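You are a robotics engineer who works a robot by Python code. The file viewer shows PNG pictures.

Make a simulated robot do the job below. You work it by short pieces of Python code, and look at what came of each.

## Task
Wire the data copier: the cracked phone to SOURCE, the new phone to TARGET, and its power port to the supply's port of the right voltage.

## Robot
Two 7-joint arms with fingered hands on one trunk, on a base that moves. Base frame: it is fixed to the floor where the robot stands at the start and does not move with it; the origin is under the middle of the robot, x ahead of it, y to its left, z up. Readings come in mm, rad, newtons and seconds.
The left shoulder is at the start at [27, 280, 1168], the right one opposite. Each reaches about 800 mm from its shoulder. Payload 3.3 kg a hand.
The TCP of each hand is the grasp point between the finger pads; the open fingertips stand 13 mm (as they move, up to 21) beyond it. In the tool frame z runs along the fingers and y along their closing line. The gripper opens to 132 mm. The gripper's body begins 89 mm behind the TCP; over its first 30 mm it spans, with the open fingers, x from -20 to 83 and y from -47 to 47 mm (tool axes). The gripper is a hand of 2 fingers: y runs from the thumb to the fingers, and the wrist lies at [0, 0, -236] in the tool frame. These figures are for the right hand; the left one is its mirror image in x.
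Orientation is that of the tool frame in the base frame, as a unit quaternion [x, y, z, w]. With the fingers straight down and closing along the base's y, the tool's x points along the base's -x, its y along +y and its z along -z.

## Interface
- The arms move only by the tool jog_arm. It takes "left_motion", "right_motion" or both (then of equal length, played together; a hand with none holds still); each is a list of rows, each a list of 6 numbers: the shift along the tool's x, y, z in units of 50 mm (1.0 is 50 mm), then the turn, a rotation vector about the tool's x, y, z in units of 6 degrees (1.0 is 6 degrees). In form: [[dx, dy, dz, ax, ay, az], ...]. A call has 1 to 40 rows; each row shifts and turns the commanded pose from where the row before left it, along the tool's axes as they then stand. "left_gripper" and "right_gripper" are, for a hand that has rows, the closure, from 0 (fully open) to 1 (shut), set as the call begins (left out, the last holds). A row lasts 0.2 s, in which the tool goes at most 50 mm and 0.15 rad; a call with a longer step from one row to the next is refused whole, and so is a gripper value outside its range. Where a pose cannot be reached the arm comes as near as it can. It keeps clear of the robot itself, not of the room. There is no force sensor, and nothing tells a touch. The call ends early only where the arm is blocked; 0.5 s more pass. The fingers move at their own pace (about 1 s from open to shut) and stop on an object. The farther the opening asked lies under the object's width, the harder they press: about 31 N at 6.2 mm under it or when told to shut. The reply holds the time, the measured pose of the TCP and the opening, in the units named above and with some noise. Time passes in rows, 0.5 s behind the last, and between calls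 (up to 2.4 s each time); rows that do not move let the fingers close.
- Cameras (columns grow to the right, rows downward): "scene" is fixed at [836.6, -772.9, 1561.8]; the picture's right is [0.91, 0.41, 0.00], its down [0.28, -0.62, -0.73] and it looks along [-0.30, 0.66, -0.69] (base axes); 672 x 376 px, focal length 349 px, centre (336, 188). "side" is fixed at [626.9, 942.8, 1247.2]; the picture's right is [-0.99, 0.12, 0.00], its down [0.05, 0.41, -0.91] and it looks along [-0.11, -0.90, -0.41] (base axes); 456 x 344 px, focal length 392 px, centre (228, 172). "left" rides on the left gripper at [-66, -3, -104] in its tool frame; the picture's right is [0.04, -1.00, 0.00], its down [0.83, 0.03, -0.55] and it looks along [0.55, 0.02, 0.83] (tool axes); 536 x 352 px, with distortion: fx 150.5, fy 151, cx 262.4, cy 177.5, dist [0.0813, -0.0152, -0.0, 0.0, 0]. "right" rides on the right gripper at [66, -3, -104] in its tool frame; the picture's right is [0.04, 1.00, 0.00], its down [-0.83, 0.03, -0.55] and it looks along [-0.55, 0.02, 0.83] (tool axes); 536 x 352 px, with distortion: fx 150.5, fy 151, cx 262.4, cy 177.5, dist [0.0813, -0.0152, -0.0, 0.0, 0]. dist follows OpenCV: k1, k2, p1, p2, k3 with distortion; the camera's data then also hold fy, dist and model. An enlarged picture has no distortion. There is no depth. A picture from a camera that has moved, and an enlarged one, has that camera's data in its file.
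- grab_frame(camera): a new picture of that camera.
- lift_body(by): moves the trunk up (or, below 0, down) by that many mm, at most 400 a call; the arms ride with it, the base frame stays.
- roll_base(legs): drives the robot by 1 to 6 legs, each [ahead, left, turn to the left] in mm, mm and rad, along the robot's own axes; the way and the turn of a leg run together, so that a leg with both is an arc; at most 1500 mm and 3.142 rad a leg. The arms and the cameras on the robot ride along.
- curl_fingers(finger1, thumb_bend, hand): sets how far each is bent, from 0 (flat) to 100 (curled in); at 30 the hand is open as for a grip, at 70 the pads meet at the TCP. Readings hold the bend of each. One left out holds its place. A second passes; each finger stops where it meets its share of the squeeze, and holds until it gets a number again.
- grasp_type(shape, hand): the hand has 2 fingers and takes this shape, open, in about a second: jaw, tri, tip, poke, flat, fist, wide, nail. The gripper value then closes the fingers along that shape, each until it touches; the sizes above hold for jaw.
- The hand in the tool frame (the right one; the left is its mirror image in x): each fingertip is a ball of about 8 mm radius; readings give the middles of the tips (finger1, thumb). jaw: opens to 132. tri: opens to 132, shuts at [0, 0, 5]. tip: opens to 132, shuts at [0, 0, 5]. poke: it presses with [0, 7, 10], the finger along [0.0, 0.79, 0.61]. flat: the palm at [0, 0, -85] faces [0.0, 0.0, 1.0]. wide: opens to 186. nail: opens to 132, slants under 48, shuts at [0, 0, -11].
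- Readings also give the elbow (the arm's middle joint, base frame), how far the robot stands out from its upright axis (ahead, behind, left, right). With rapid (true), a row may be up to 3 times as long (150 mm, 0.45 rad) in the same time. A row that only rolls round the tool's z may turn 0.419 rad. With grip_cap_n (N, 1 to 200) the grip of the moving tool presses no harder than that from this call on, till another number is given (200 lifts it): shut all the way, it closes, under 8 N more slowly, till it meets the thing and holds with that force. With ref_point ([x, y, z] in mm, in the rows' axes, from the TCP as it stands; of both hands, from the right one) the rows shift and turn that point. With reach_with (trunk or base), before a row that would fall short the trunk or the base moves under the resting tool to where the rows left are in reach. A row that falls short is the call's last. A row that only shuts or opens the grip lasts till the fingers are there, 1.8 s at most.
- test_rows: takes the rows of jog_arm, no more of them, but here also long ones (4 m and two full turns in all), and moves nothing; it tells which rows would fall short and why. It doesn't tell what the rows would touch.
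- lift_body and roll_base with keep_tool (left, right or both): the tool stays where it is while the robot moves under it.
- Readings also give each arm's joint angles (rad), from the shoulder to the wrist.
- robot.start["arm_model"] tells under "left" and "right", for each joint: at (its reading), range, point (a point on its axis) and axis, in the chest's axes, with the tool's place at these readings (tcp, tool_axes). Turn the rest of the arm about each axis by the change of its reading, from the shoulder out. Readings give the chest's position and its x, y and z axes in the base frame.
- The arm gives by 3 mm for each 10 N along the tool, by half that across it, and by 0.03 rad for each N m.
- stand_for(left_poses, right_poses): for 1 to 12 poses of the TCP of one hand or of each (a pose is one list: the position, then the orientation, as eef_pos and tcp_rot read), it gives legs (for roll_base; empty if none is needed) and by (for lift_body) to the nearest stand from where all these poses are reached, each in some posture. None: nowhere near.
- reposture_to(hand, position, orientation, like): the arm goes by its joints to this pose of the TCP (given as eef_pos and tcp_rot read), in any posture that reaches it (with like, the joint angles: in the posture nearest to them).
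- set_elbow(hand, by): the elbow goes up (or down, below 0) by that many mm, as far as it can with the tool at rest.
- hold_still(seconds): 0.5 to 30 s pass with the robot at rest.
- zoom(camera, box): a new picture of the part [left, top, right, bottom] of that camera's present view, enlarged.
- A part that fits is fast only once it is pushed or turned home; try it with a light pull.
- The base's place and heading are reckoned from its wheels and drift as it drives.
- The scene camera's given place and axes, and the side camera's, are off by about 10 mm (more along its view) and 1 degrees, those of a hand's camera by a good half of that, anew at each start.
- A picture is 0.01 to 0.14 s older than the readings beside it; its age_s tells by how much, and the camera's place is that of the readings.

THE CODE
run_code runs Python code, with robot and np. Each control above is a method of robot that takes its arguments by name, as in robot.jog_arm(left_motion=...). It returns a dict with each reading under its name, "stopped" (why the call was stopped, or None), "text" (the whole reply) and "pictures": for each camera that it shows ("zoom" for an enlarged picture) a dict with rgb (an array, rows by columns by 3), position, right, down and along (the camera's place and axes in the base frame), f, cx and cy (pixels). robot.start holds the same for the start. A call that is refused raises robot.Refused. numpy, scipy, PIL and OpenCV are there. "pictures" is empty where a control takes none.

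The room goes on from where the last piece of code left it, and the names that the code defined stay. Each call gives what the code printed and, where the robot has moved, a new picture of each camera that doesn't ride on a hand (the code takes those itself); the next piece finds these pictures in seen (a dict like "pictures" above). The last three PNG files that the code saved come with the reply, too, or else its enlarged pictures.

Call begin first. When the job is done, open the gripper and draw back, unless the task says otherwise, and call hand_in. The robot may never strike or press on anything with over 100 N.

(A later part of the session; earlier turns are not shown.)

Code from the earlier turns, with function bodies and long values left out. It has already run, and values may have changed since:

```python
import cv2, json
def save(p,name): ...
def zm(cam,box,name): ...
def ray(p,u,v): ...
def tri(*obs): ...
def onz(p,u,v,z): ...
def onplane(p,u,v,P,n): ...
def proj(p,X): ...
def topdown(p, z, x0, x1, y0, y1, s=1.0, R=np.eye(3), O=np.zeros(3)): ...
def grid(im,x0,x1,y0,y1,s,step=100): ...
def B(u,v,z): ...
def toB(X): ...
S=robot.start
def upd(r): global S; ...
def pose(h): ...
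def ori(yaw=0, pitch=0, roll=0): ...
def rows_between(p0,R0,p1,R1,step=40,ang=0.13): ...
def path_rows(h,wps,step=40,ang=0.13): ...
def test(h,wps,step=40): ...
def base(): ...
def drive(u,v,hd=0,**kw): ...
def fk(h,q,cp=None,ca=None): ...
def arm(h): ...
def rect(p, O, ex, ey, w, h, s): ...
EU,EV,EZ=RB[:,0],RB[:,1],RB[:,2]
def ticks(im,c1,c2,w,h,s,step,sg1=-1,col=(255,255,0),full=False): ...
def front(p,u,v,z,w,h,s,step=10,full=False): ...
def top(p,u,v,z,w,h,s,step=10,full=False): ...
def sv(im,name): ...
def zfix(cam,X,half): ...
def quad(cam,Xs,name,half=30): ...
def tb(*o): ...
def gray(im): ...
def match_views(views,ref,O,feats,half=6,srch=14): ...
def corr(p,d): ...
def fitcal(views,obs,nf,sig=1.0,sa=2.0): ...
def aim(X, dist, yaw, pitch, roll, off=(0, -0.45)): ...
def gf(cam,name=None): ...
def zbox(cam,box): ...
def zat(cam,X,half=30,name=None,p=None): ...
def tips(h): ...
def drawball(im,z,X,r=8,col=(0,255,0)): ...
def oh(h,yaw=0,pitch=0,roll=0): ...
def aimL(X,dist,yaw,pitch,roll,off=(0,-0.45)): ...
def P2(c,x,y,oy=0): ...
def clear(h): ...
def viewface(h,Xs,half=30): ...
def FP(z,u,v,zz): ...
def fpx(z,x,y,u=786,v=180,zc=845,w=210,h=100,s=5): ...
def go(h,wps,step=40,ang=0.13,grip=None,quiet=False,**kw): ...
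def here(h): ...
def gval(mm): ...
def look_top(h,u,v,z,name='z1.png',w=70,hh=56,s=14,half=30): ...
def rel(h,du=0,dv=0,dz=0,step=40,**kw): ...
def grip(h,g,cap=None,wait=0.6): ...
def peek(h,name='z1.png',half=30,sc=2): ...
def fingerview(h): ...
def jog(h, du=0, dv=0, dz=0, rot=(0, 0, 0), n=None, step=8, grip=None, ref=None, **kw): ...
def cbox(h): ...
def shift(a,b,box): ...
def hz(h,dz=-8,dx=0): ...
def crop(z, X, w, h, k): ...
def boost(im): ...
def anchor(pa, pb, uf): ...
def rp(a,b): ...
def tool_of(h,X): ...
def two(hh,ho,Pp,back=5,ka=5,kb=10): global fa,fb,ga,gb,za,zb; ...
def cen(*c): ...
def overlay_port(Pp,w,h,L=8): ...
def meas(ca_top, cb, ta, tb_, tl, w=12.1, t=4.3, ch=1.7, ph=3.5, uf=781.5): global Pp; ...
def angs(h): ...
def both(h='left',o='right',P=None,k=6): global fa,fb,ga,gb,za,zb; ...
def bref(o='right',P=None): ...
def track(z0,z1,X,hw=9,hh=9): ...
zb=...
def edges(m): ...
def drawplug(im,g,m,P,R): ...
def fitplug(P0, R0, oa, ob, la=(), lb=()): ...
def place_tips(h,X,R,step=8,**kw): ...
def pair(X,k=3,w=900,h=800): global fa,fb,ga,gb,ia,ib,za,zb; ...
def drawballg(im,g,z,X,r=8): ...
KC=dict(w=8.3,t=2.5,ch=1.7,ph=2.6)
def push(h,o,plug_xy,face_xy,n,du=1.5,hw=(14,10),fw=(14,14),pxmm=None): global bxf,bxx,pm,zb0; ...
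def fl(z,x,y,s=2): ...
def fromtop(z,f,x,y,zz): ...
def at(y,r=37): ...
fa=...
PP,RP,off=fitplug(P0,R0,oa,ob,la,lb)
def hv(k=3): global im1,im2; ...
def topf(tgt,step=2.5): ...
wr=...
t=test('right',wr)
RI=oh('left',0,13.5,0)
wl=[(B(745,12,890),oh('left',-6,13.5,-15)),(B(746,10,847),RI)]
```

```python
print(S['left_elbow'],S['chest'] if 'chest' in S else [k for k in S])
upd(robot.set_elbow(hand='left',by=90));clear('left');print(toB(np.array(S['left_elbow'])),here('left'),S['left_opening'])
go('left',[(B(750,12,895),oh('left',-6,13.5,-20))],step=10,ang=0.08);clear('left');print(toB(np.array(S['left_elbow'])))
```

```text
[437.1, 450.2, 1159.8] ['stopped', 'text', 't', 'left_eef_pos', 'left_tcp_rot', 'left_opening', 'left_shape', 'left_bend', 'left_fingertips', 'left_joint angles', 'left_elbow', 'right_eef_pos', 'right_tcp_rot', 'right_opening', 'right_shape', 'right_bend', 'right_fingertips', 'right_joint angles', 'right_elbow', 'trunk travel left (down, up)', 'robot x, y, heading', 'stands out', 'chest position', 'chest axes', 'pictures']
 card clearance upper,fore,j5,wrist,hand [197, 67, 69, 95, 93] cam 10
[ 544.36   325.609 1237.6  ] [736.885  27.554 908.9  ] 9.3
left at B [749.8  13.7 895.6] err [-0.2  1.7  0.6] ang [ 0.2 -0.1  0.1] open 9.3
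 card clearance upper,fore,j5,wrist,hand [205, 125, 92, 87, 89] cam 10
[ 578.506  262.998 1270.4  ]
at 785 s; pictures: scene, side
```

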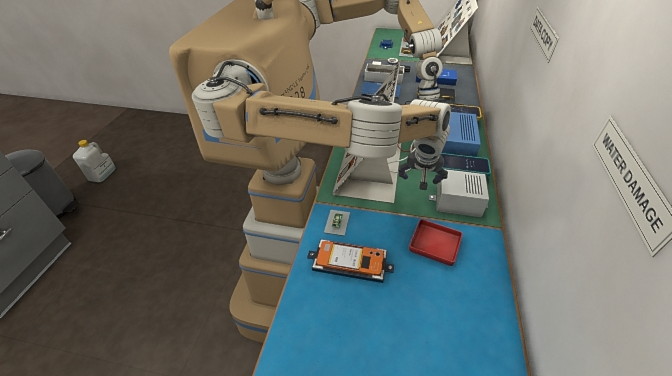

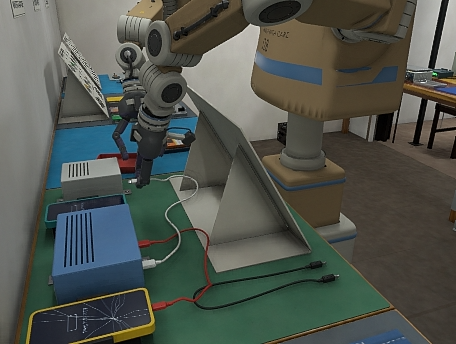

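```python
go('left',[(B(751,10,870),RI)],step=8,ang=0.08);clear('left')
go('left',[(B(750,10,846),RI)],step=6);clear('left')
Pp=B(781.5,10,841)
two('left','right',Pp,back=8,ka=4,kb=10)
```

```text
left at B [752.5  10.3 870. ] err [1.5 0.3 0. ] ang [-0.1  0.1  0.2] open 9.3
 card clearance upper,fore,j5,wrist,hand [202, 116, 82, 80, 84] cam 7
left at B [749.9   8.  844.2] err [-0.1 -2.  -1.8] ang [-0.1  0.1  0.3] open 9.3
 card clearance upper,fore,j5,wrist,hand [180, 97, 73, 73, 79] cam 2
at 790 s; pictures: scene, side, z1.png, z2.png
```

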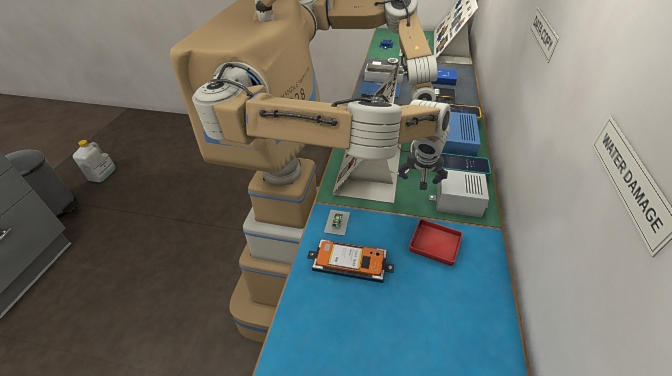

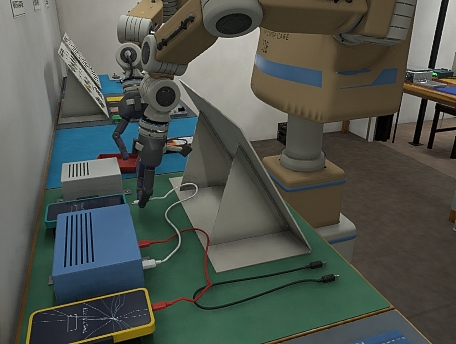

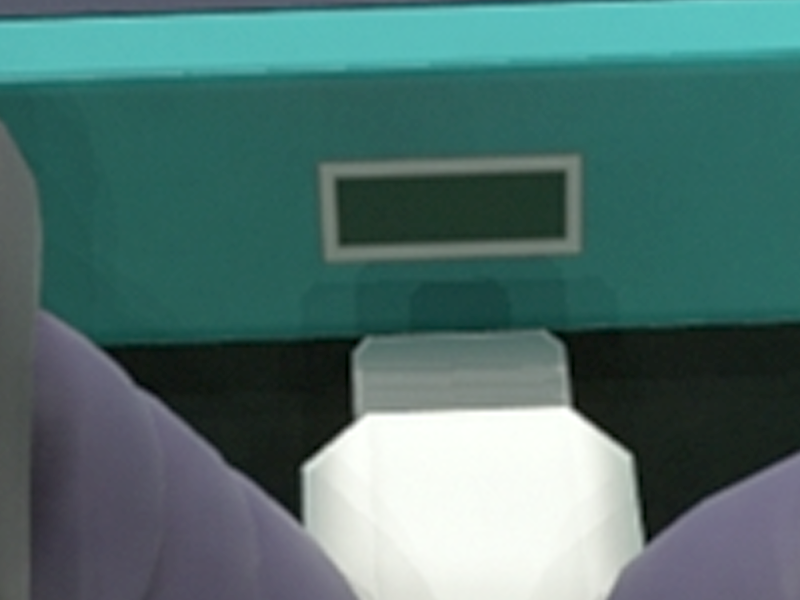

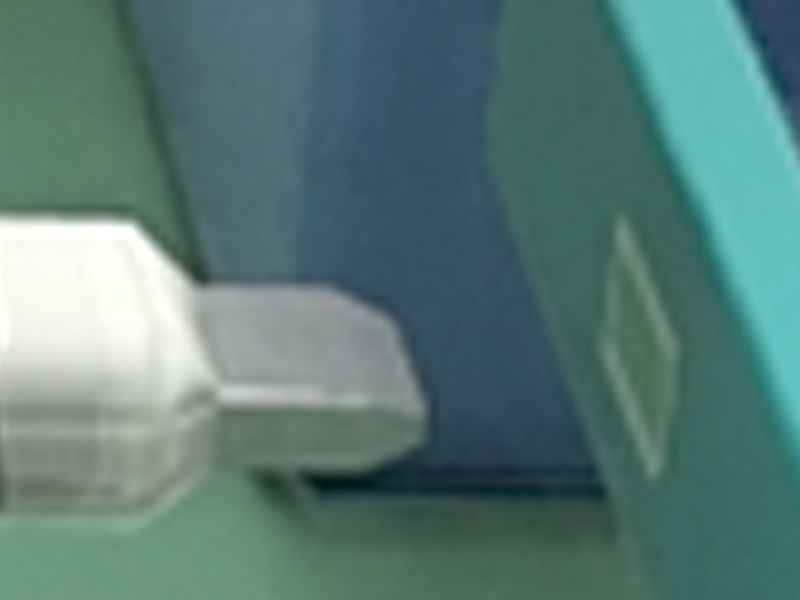

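```python
c=meas([(319,164),(582,153)],[(622,214),(680,348),(654,481),(602,347)],(566,345),(370,397),(352,352),**KC)
rp((571,407),(220,394))
print([toB(onplane(*fa(*q),B(781.5,0,0),EU)).round(2) for q in [(319,164),(582,153),(325,263),(582,253)]])
```

```text
port [781.5   7.7 839.5] tip centre rel (u,v,z) [-7.68 -0.01 -1.25] res [0.0, 0.0] width 8.57 skew -0.02
[-14.1   -4.33   0.28] [0.3, 0.3]
[array([781.5 ,  13.17, 842.08]), array([781.5 ,   2.26, 842.18]), array([781.5 ,  13.17, 836.97]), array([781.5 ,   2.26, 837.02])]
at 790 s; pictures: none, as the robot has not moved
```

```python
jog('left',du=6.2,dz=1.2,step=2)
two('left','right',Pp,back=8,ka=4,kb=8)
ib,fb2,gb2=crop(zb,Pp-EU*18,1100,500,5);im=np.ascontiguousarray(boost(ib))
for dz in(-3.6,3.6):
    a_=gb2(Pp+B(-45,3.85 if dz>0 else -3.85,dz));b_=gb2(Pp+B(0,3.85 if dz>0 else -3.85,dz));cv2.line(im,tuple(a_.astype(int).tolist()),tuple(b_.astype(int).tolist()),(255,255,0),1)
sv(im,'z3.png');print(here('left'))
```

```text
[755.159   9.036 845.8  ]
at 791 s; pictures: scene, side, z1.png, z2.png, z3.png
```

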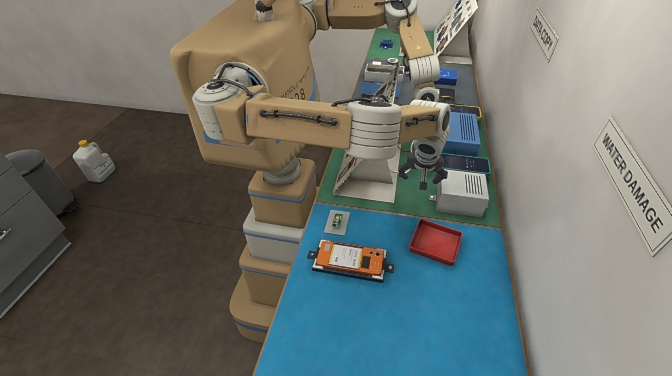

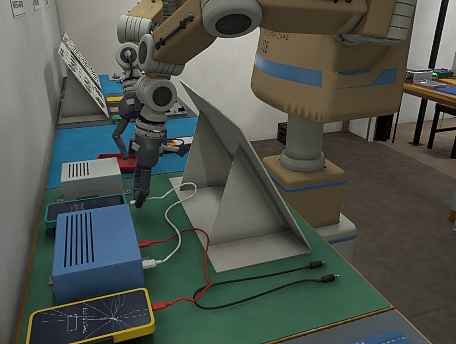

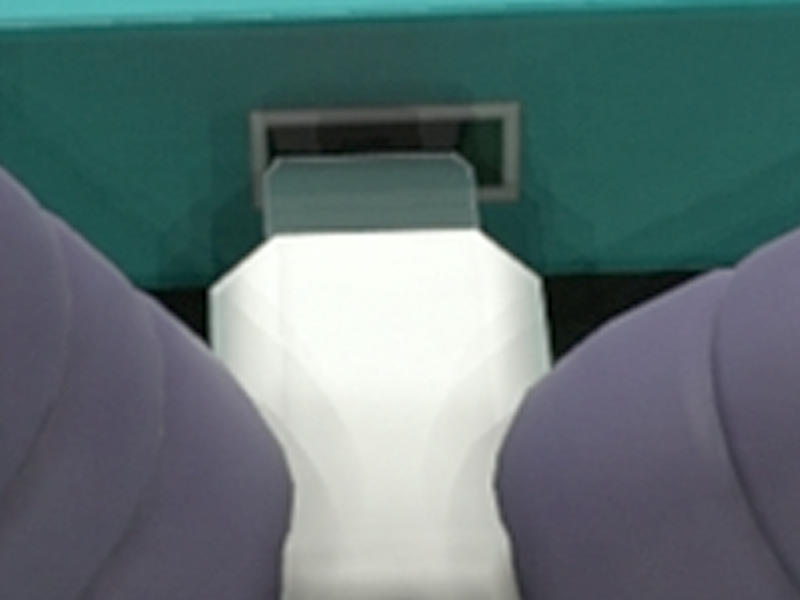

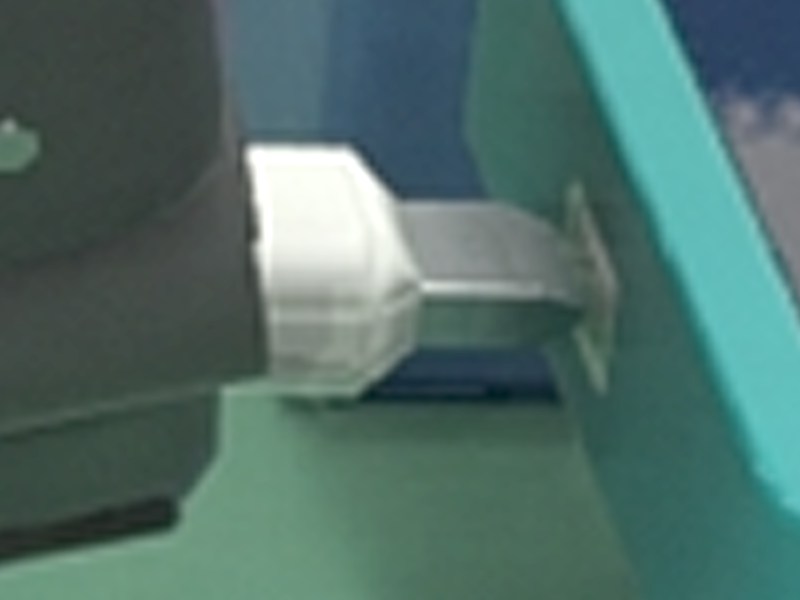

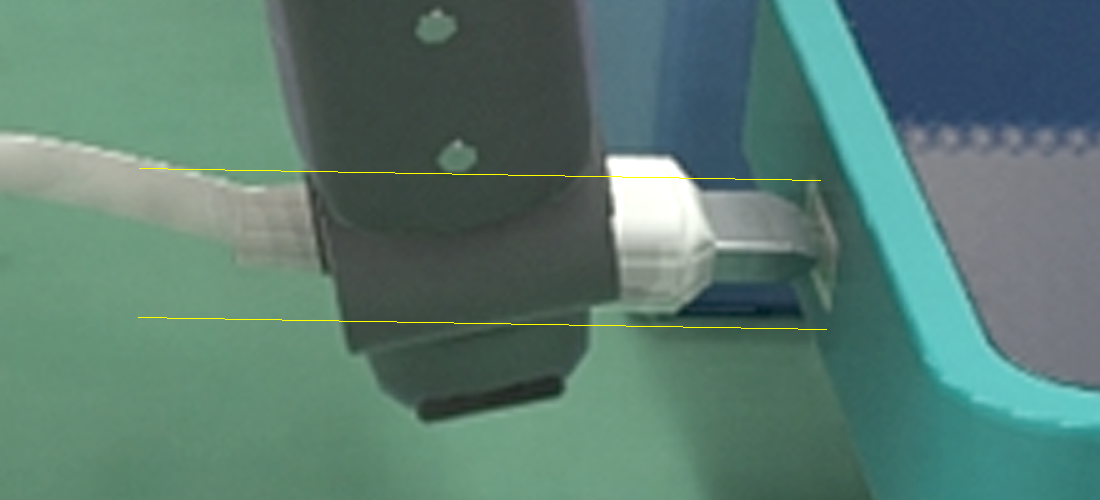

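```python
c=meas([(250,111),(520,101)],[(577,180),(620,290),(603,393),(561,283)],(474,167),(545,291),(264,172),**KC)
```

```text
port [781.5   8.  840.4] tip centre rel (u,v,z) [-0.74  0.75  0.06] res [0.0, 0.0] width 8.39 skew -0.15
at 791 s; pictures: none, as the robot has not moved
```

```python
jog('left',du=0.5,dv=-0.75,step=0.7)
two('left','right',Pp,back=8,ka=4,kb=8);print(here('left'))
```

```text
[754.44    7.145 846.6  ]
at 792 s; pictures: scene, side, z1.png, z2.png
```

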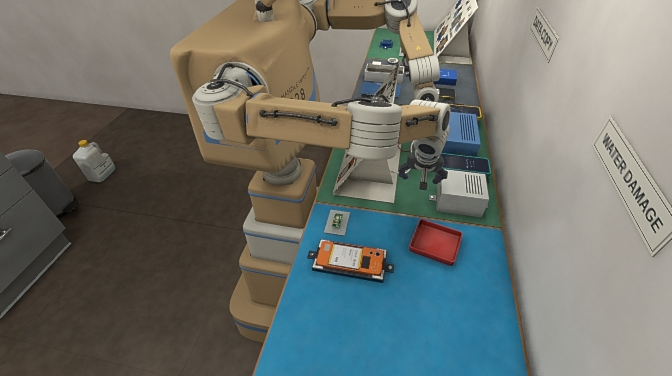

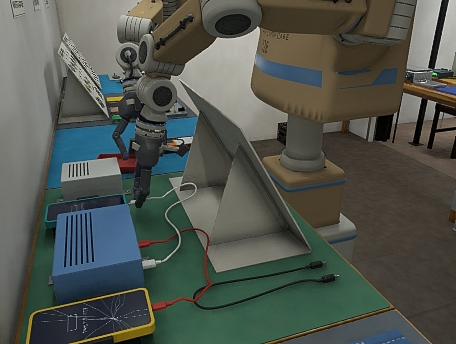

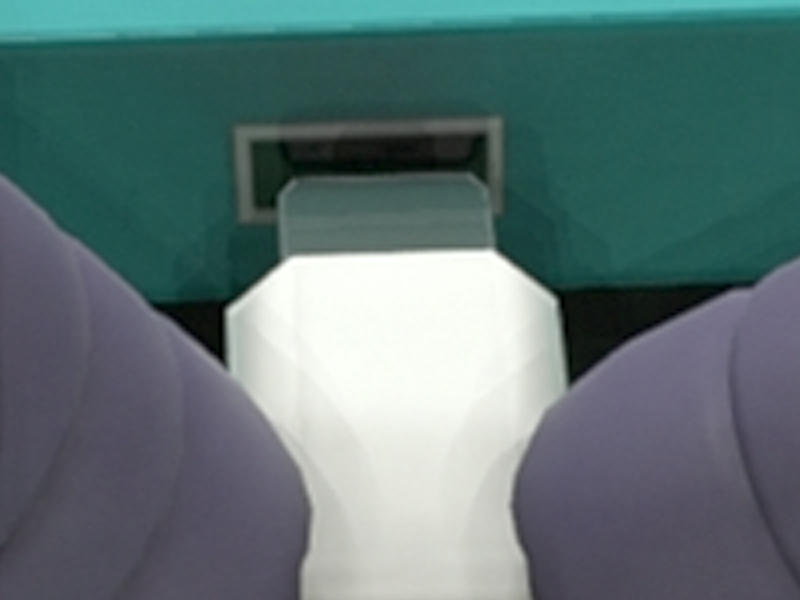

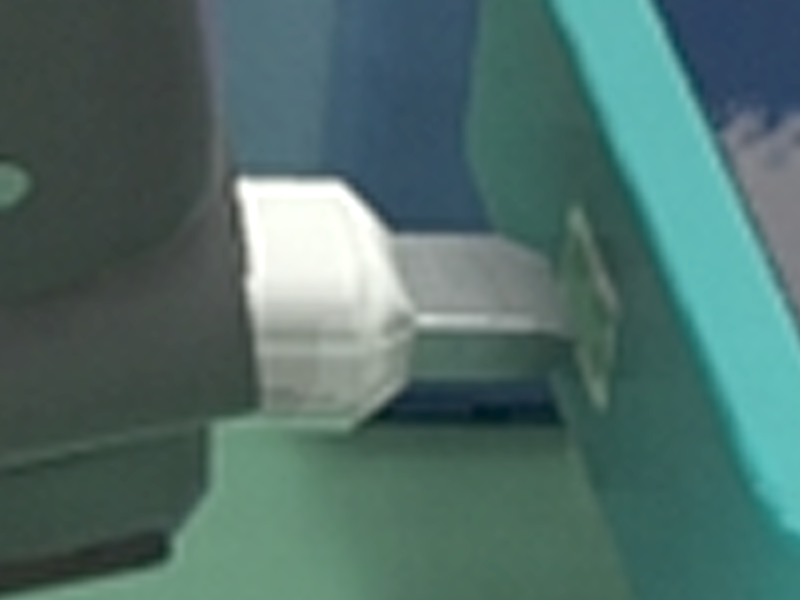

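```python
c=meas([(233,126),(502,116)],[(574,203),(618,313),(601,416),(558,306)],(490,188),(535,323),(279,192),**KC)
jog('left',du=2.0,dv=float(-c[1])*0.7,dz=float(-c[2])*0.7,step=0.7)
two('left','right',Pp,back=8,ka=4,kb=8);print(here('left'))
```

```text
port [781.5   8.9 840.5] tip centre rel (u,v,z) [-1.31 -0.56  0.2 ] res [0.1, 0.1] width 8.39 skew -0.14
[757.151   7.373 845.8  ]
at 793 s; pictures: scene, side, z1.png, z2.png
```

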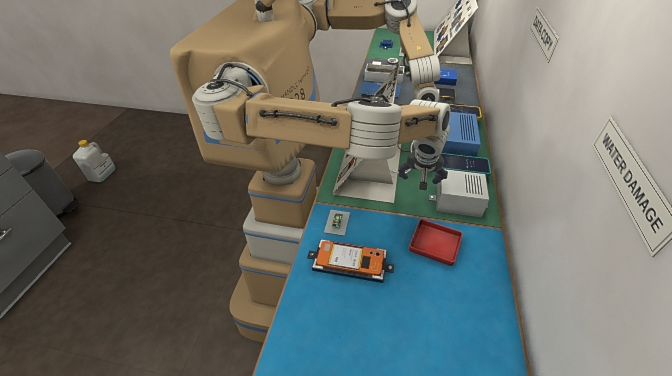

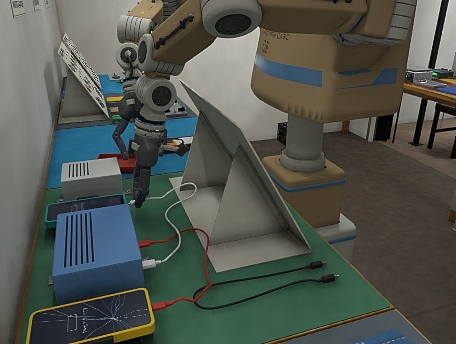

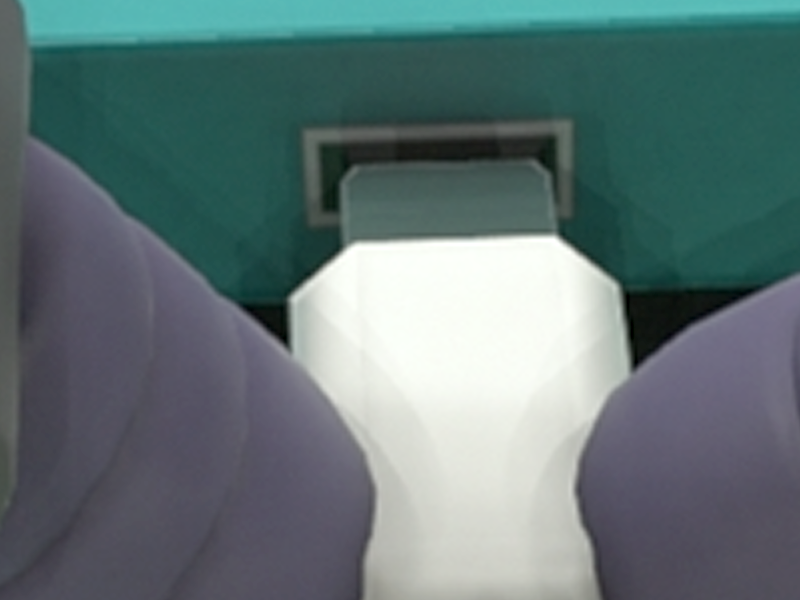

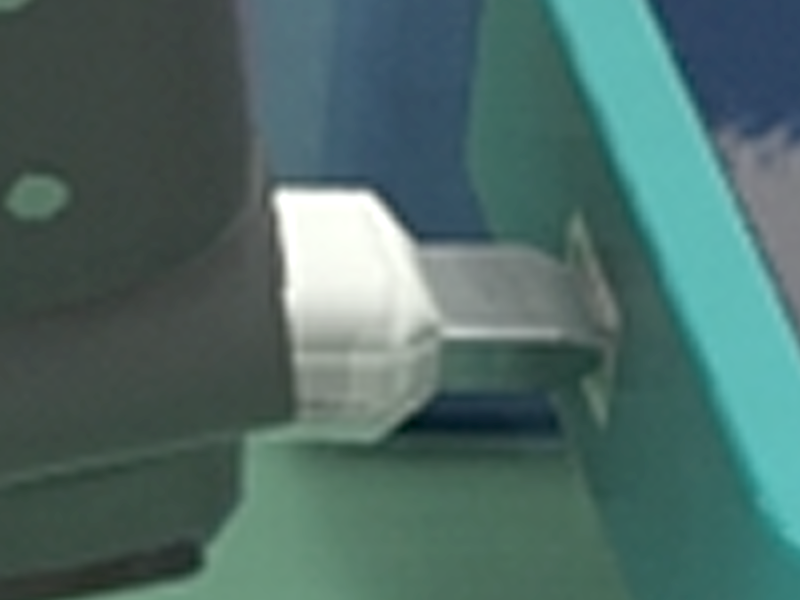

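```python
c=meas([(303,129),(574,119)],[(577,210),(621,320),(604,424),(561,313)],(553,175),(562,333),(341,180),**KC)
jog('left',du=1.5,dv=0.2,step=0.75)
both('left','right',k=5)
push('left','right',(330,300),(900,180),2)
two('left','right',Pp,back=8,ka=4,kb=8)
```

```text
port [781.5   7.2 840.3] tip centre rel (u,v,z) [-0.16 -0.26  0.06] res [0.0, 0.0] width 8.48 skew -0.22
[757.776   8.363 845.7  ] 9.1 [[0.2, 11.3, 3.4], [0.7, -10.4, 3.2]] [ -0.16 -13.27   0.19]
[759.3   8.9 846. ] plug 1.04 (-3.24, -0.11, 0.97) (-0.06, 0.11, 1.0)
[759.9   6.5 846.3] plug 1.87 (-5.67, 0.59, 0.97) (0.05, 0.76, 0.99)
at 796 s; pictures: scene, side, z1.png, z2.png
```

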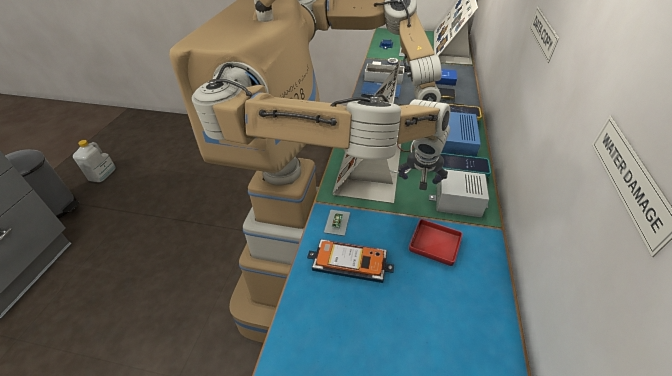

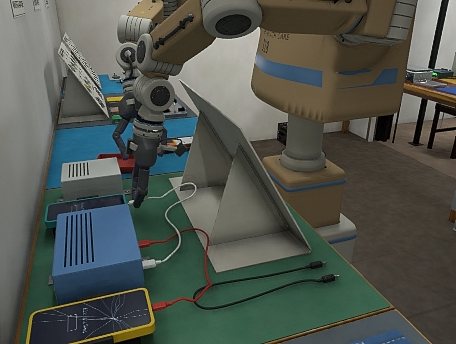

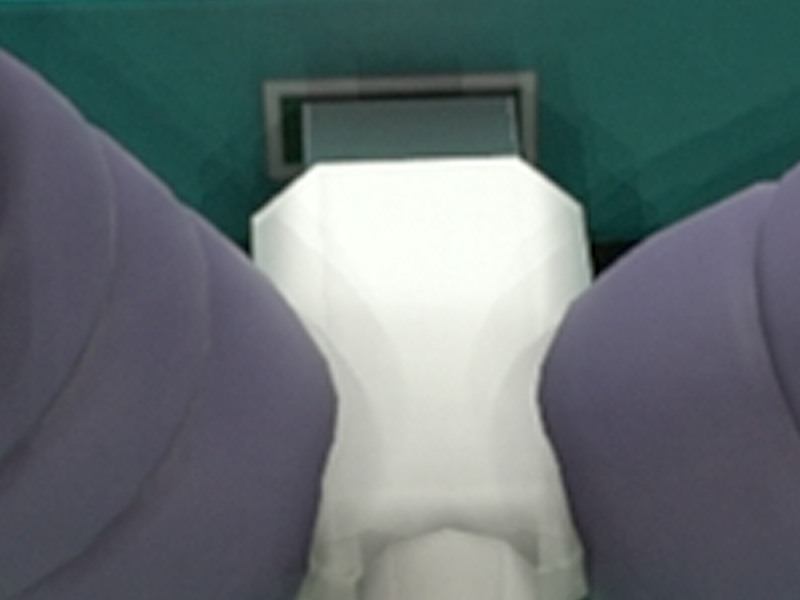

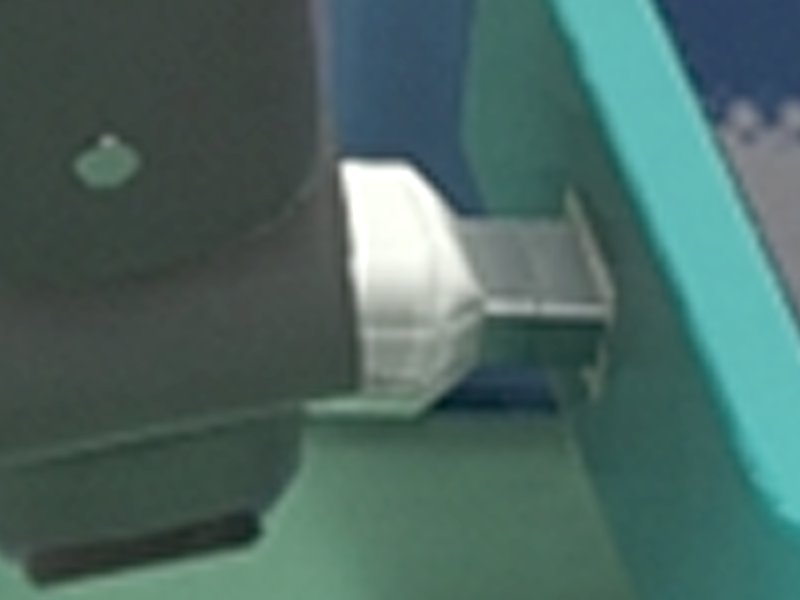

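```python
jog('left',dv=0.4,step=0.5)
push('left','right',None,None,5)
two('left','right',Pp,back=8,ka=4,kb=8);print(S['left_opening'],S['left_fingertips'])
```

```text
[759.9   7.2 845.9] plug 2.91 (-8.82, -0.31, 0.98) (0.07, 0.63, 0.99)
[760.2   7.  845.2] plug 3.3 (-10.09, -2.52, 0.96) (-0.01, 0.91, 0.99)
[762.7   7.8 846. ] plug 7.25 (-22.02, -0.95, 0.97) (0.11, 0.63, 0.99)
[763.1   7.9 846. ] plug 7.61 (-23.2, -0.13, 0.95) (0.02, 0.85, 0.99)
[764.7   7.9 846.3] plug 7.82 (-23.83, -1.22, 0.96) (0.03, 0.84, 0.99)
9.1 [[0.2, 11.3, 3.4], [0.7, -10.4, 3.2]]
at 804 s; pictures: scene, side, z1.png, z2.png
```

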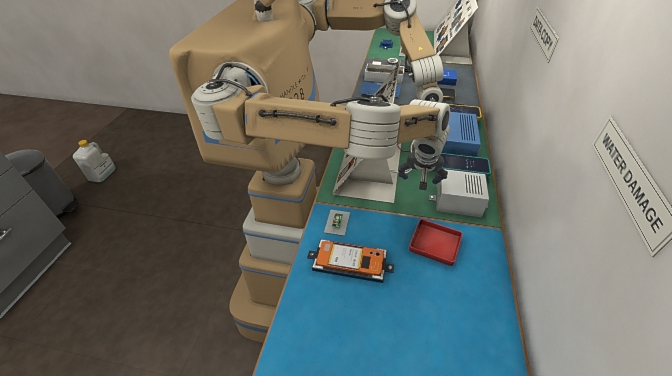

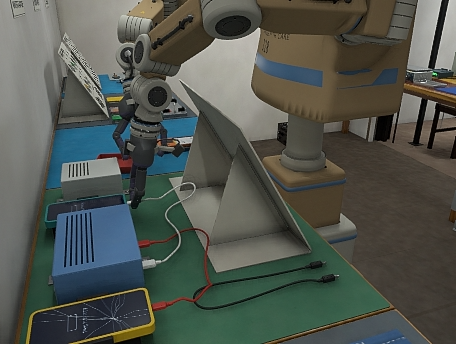

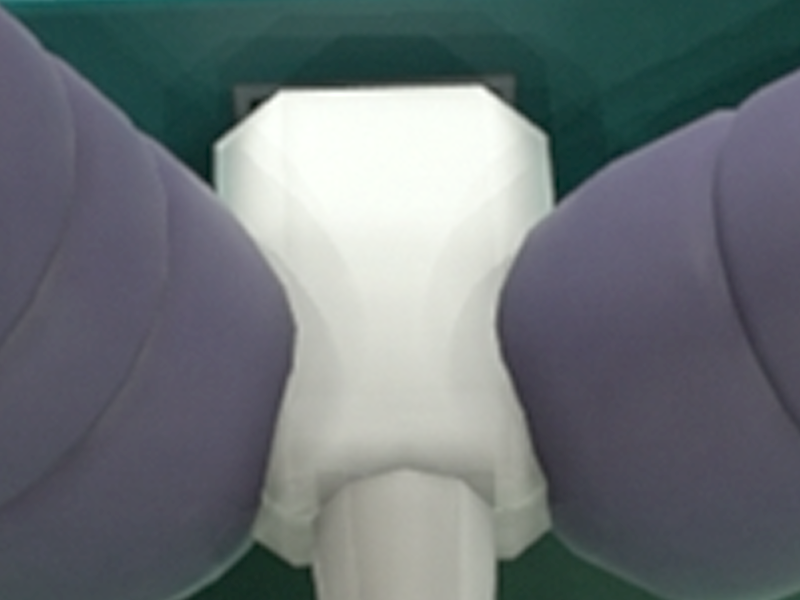

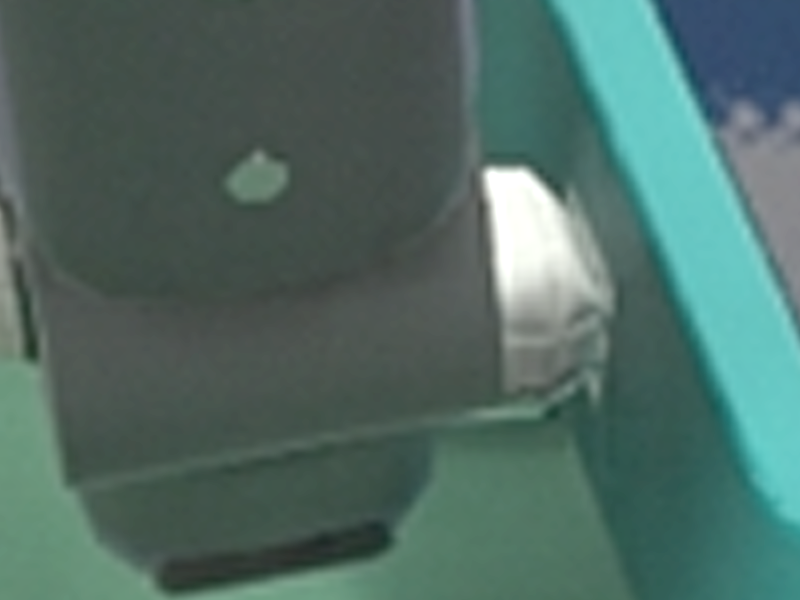

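```python
jog('left',du=-4,step=1)
grip('left',gval(28),wait=0.8)
jog('left',du=0,dz=45,step=8)
both('left','right',k=5)
go('left',[(B(750,20,930),oh('left',0,0,0))],step=10,grip=gval(60));clear('left')
p=gf('left');sv(cv2.resize(p['rgb'][::-1,::-1],None,fx=2,fy=2,interpolation=cv2.INTER_CUBIC),'z3.png')
```

```text
left open 29.3 [[0.4, 22.4, 4.4], [0.3, -23.4, 4.0]]
[766.473   8.82  892.   ] 29.3 [[0.4, 22.4, 4.4], [0.3, -23.4, 4.0]] [  0.03 -13.64  -0.04]
left at B [750.   19.  928.8] err [-0.  -1.  -1.2] ang [ 0.1  0.1 -0.1] open 59.9
 card clearance upper,fore,j5,wrist,hand [222, 189, 163, 136, 109] cam 39
at 810 s; pictures: scene, side, z1.png, z2.png, z3.png
```

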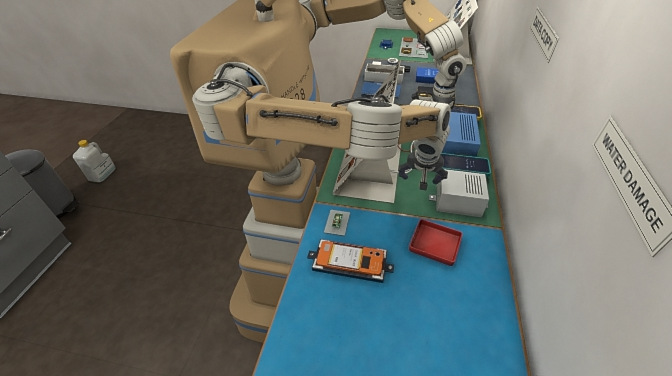

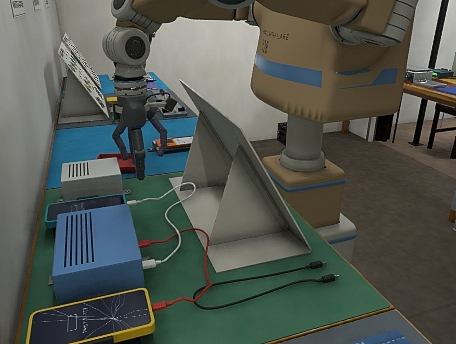

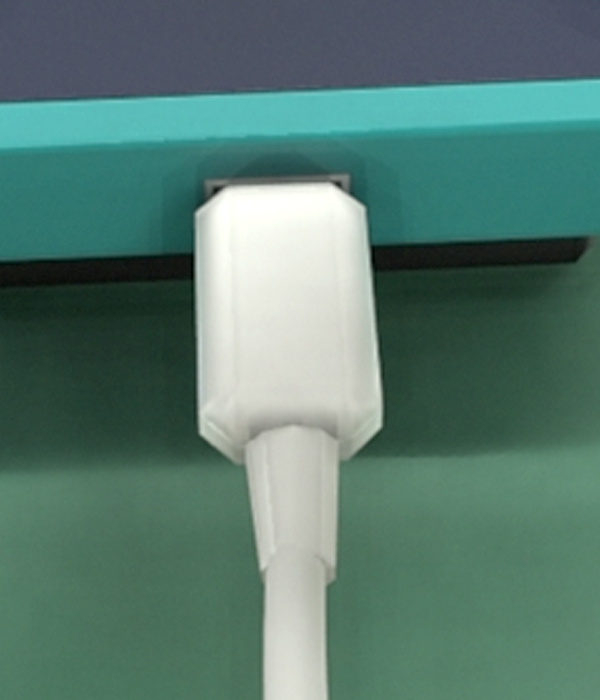

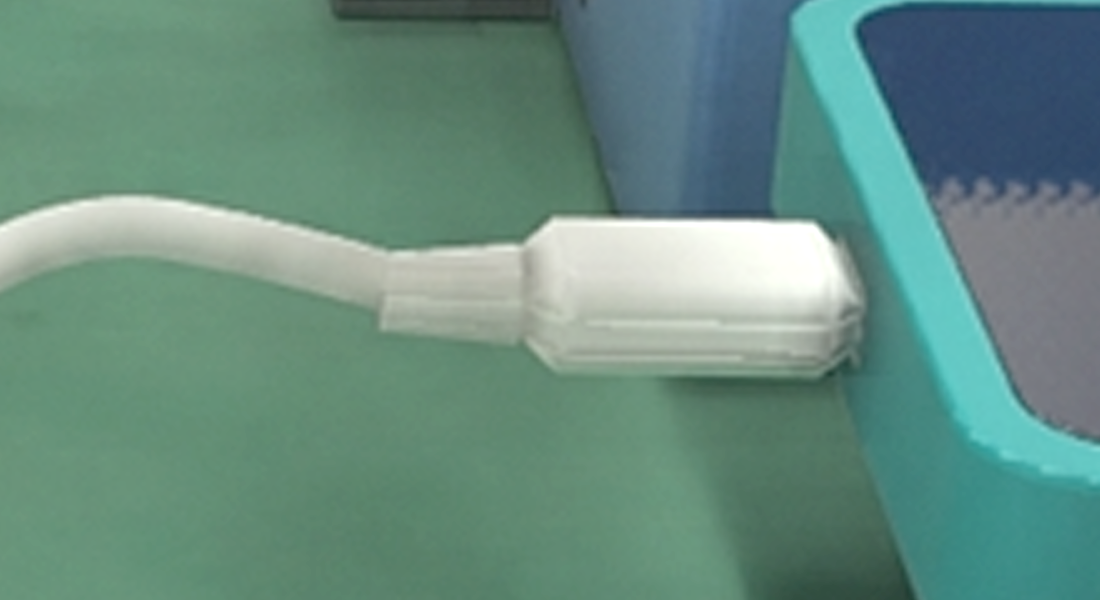

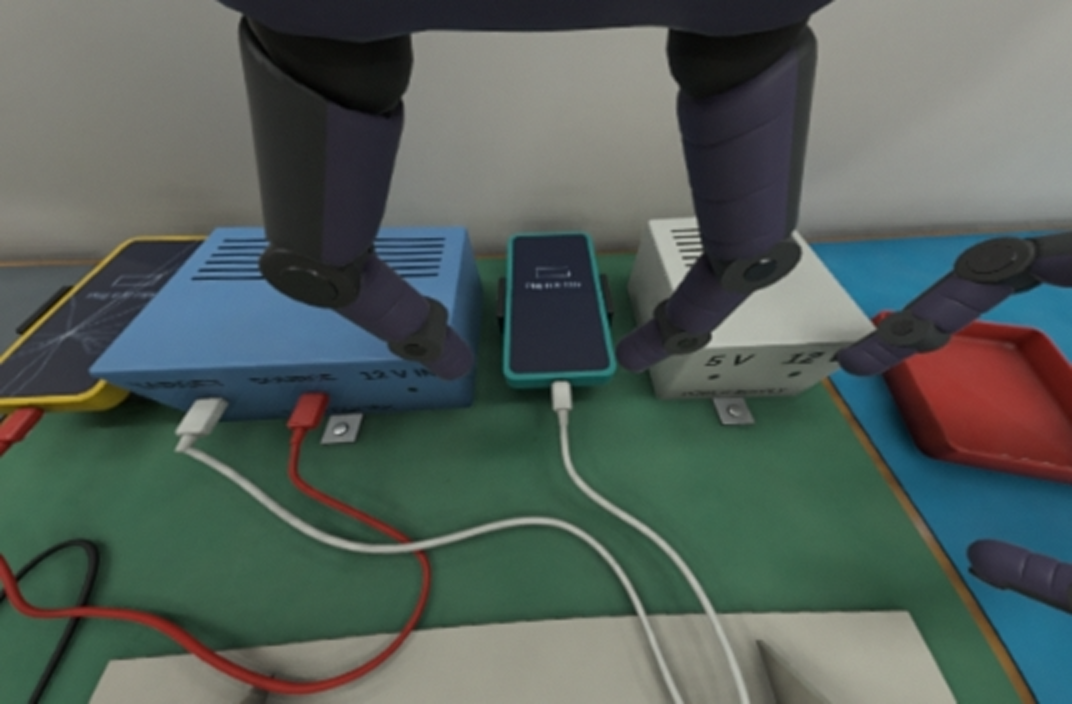

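```python
z=zat('left',B(860,10,850),30);sv(boost(cv2.resize(z['rgb'][::-1,::-1],None,fx=2,fy=2,interpolation=cv2.INTER_CUBIC)),'z1.png')
zm('side',[280,240,360,300],'z2.png')
wl=[(B(755,200,950),oh('left',-20,0,0)),(B(720,360,960),oh('left',-70,0,0)),(B(580,390,950),oh('left',-120,0,0)),(B(485,330,900),oh('left',-179,0,0)),(B(480,322,815),oh('left',-179,0,0))]
print(test('left',wl));print(S['stands out'],S['trunk travel left (down, up)'],S['chest position'])
```

```text
left hand would fall short: row 22, 23, 27 (row 22: joint 3, 5 at its end (1 is at the shoulder); short by 9.0 mm and 0.07 rad; another posture of the arm reaches the last pose; with reach_with the robot looks for a place from which the rows are in reach)
left fingertips at the last pose, as now bent (base frame): [[391.0, 454.0, 810.0], [409.0, 379.0, 811.0]]
[517.0, 290.0, 345.0, 384.0] [-502.0, 259.0] [307.0, -53.3, 1219.2]
at 810 s; pictures: scene, side, z1.png, z2.png
```

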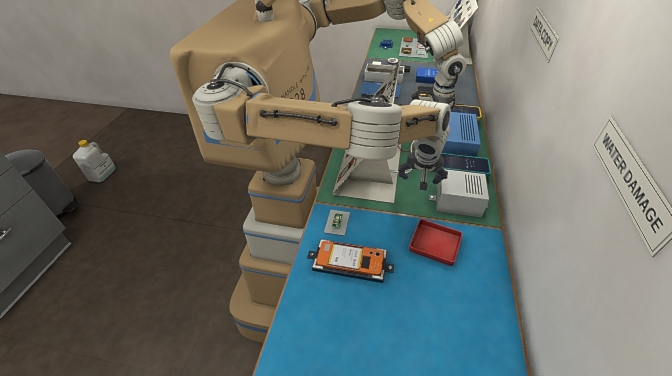

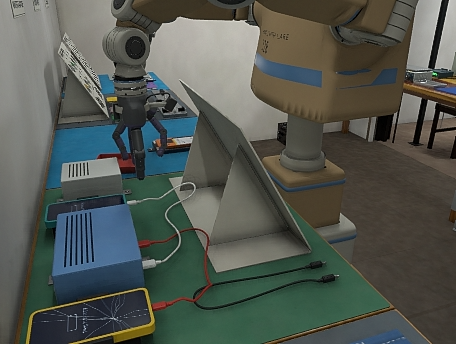

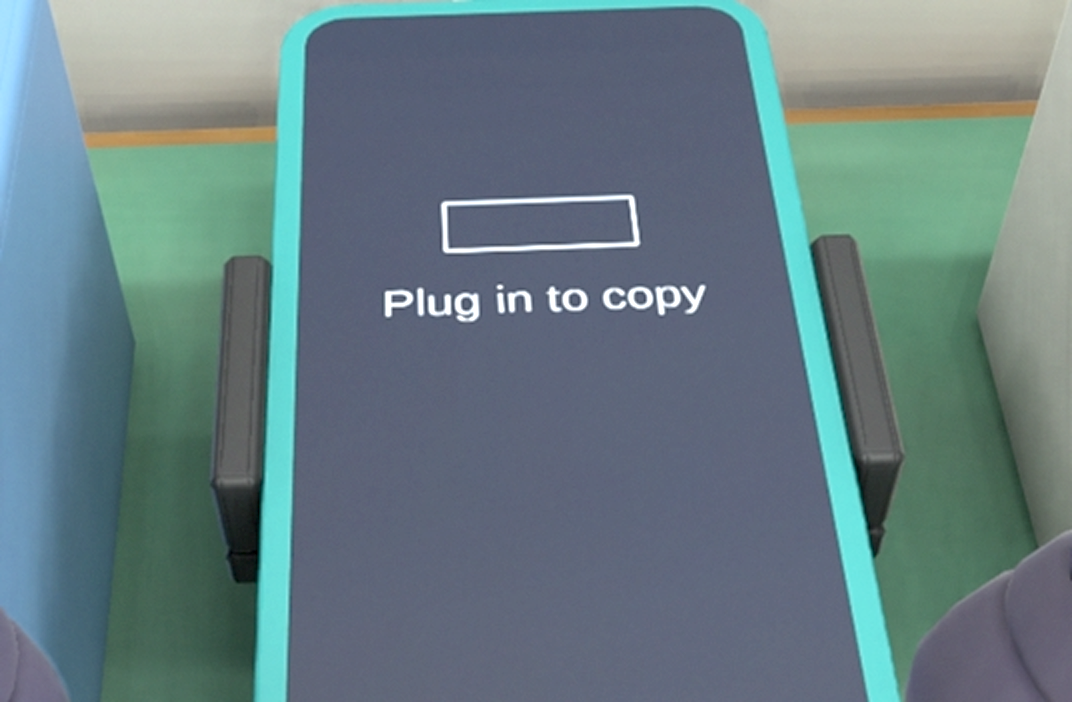

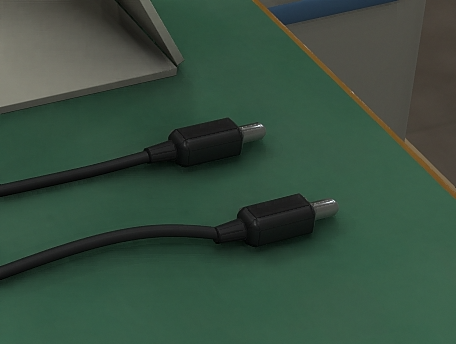

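```python
go('right',[(B(730,-300,950),ori(88,10))],step=25)
go('left',[(B(755,90,950),oh('left',-40,0,0))],step=20,ang=0.12)
clear('left');clear('right')
drive(262,70)
print(here('left'),here('right'))
wl=[(B(720,360,960),oh('left',-70,0,0)),(B(580,390,950),oh('left',-120,0,0)),(B(485,330,900),oh('left',-179,0,0)),(B(480,322,815),oh('left',-179,0,0))]
print(test('left',wl));clear('left');clear('right')
```

```text
right at B [ 727.8 -298.8  950. ] err [-2.2  1.2  0. ] ang [-0.1  0.2 -0.3] open 69.2
left at B [755.5  90.6 951.9] err [0.5 0.6 1.9] ang [-0.1  0.3  0. ] open 59.9
 card clearance upper,fore,j5,wrist,hand [249, 209, 181, 150, 117] cam 67
 card clearance upper,fore,j5,wrist,hand [378, 261, 231, 202, 158] cam 251
base B [257.9  64.    0. ] hd -0.6
[735.749 273.952 951.8  ] [ 709.568 -115.102  949.1  ]
left hand would fall short: row 19, 20 (row 19: joint 3, 4 at its end (1 is at the shoulder); short by 13.0 mm and 0.105 rad; another posture of the arm reaches the last pose; with reach_with the robot looks for a place from which the rows are in reach)
left fingertips at the last pose, as now bent (base frame): [[392.0, 453.0, 809.0], [409.0, 378.0, 810.0]]
 card clearance upper,fore,j5,wrist,hand [285, 201, 169, 134, 100] cam 89
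 card clearance upper,fore,j5,wrist,hand [274, 192, 145, 107, 71] cam 92
at 816 s; pictures: scene, side
```

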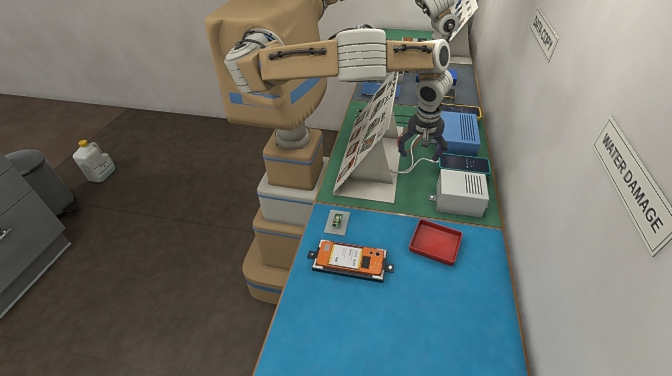

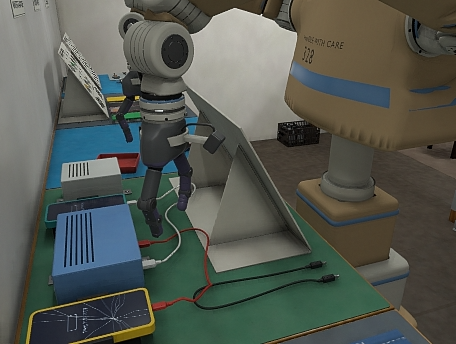

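```python
upd(robot.lift_body(by=200));print(here('left'),here('right'),S['chest position'],S['trunk travel left (down, up)'])
wl=[(B(660,360,1120),oh('left',-70,0,0)),(B(560,380,1000),oh('left',-120,0,0)),(B(485,330,900),oh('left',-179,0,0)),(B(480,322,815),oh('left',-179,0,0))]
print(test('left',wl));clear('left');clear('right')
```

```text
[ 736.109  273.259 1150.5  ] [ 708.747 -116.048 1149.1  ] [245.8, 121.3, 1418.1] [-701.0, 60.0]
every row is in reach
left fingertips at the last pose, as now bent (base frame): [[392.0, 454.0, 810.0], [410.0, 379.0, 811.0]]
 card clearance upper,fore,j5,wrist,hand [432, 400, 342, 291, 144] cam 210
 card clearance upper,fore,j5,wrist,hand [420, 390, 328, 276, 121] cam 196
at 819 s; pictures: scene, side
```

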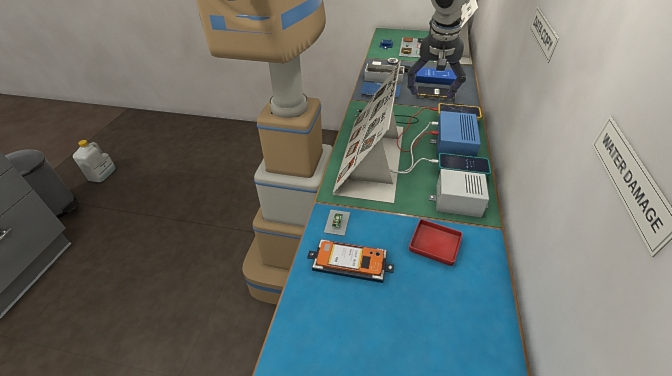

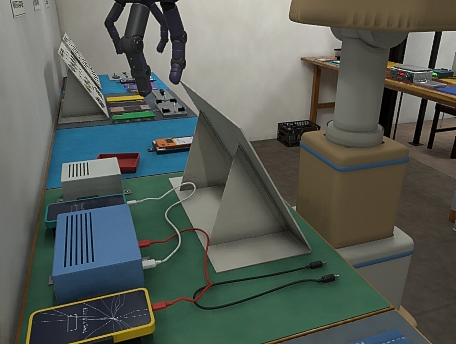

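```python
go('left',wl[:3],step=25,ang=0.13,grip=gval(40));clear('left');print(toB(np.array(S['left_elbow'])),S['left_joint angles'])
zl,f=look_top('left',480,302,812,'z1.png',w=90,hh=80,s=10,half=45)
sv(boost(cv2.resize(zl['rgb'][::-1,::-1],None,fx=2,fy=2,interpolation=cv2.INTER_CUBIC)),'z2.png')
```

```text
left at B [484.8 330.  901.1] err [-0.2 -0.   1.1] ang [ 0.1  0.1 -0.2] open 40.4
 card clearance upper,fore,j5,wrist,hand [369, 187, 171, 148, 86] cam 80
[ 508.286  499.076 1319.1  ] [1.215, 0.644, -2.185, 1.986, -0.88, -0.576, -1.895]
at 824 s; pictures: scene, side, z1.png, z2.png
```

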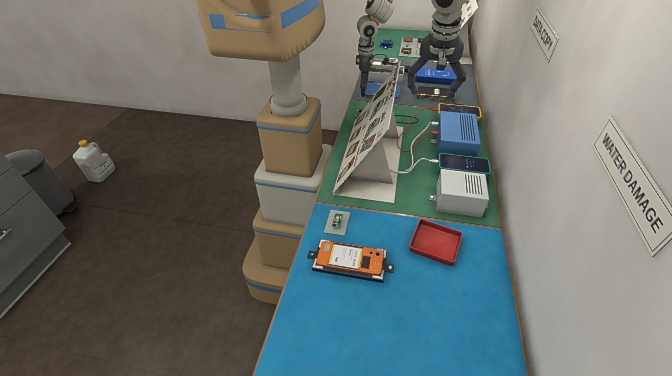

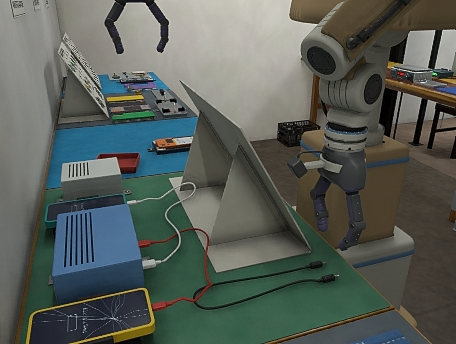

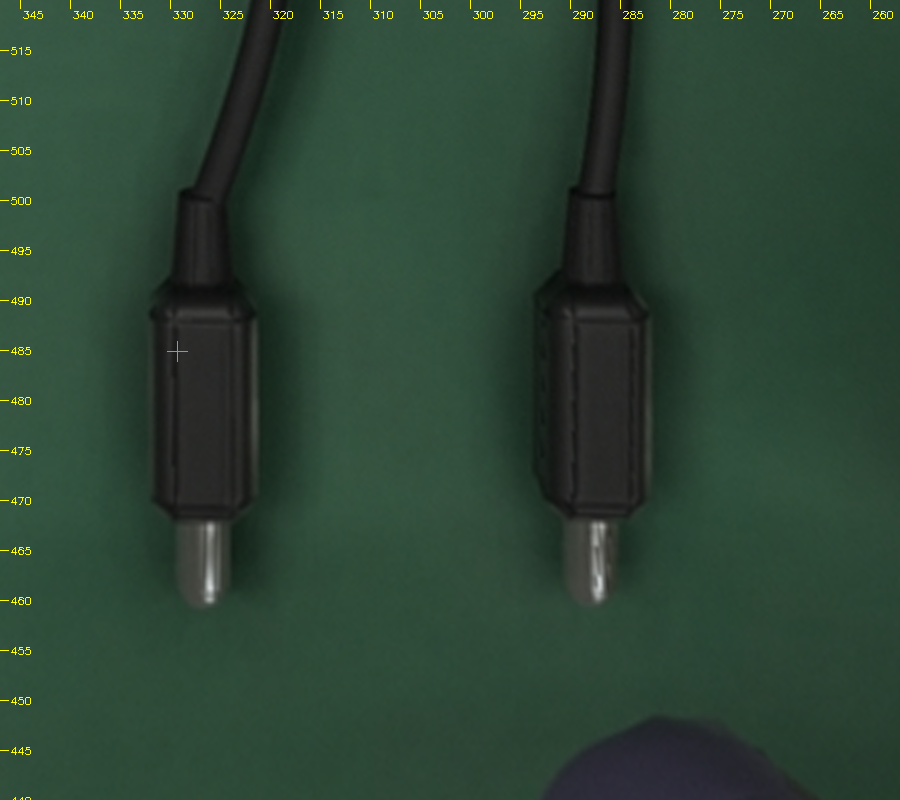

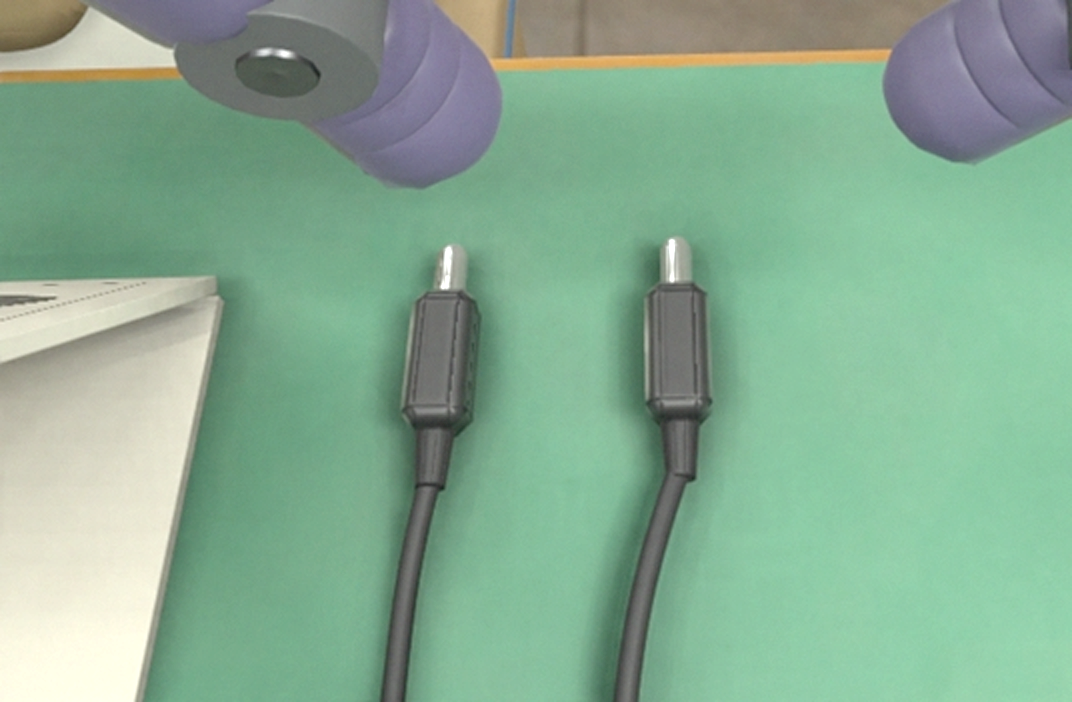

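```python
R=oh('left',-179.8,0,0)
grip('left',gval(21),cap=10,wait=0.5)
place_tips('left',B(483,326.7,840),R,step=12)
place_tips('left',B(483,326.7,820),R,step=5)
zl,f=look_top('left',480,326,812.5,'z1.png',w=60,hh=60,s=12,half=35)
zm('side',[295,245,365,298],'z2.png')
print([toB(x).round(1) for x in tips('left')])
```

```text
left open 21.1 [[-0.7, 18.2, 5.9], [-0.9, -19.0, 5.1]]
left at B [481.2 326.1 844.9] err [-1.8 -0.6 -0.6] ang [-0.1 -0.2 -0.2] open 21.1
left at B [483.7 326.8 825.8] err [0.7 0.1 0.3] ang [-0.1 -0.1  0.2] open 21.1
[array([484.3, 344.9, 819.9]), array([484.8, 307.8, 820.7])]
at 828 s; pictures: scene, side, z1.png, z2.png
```

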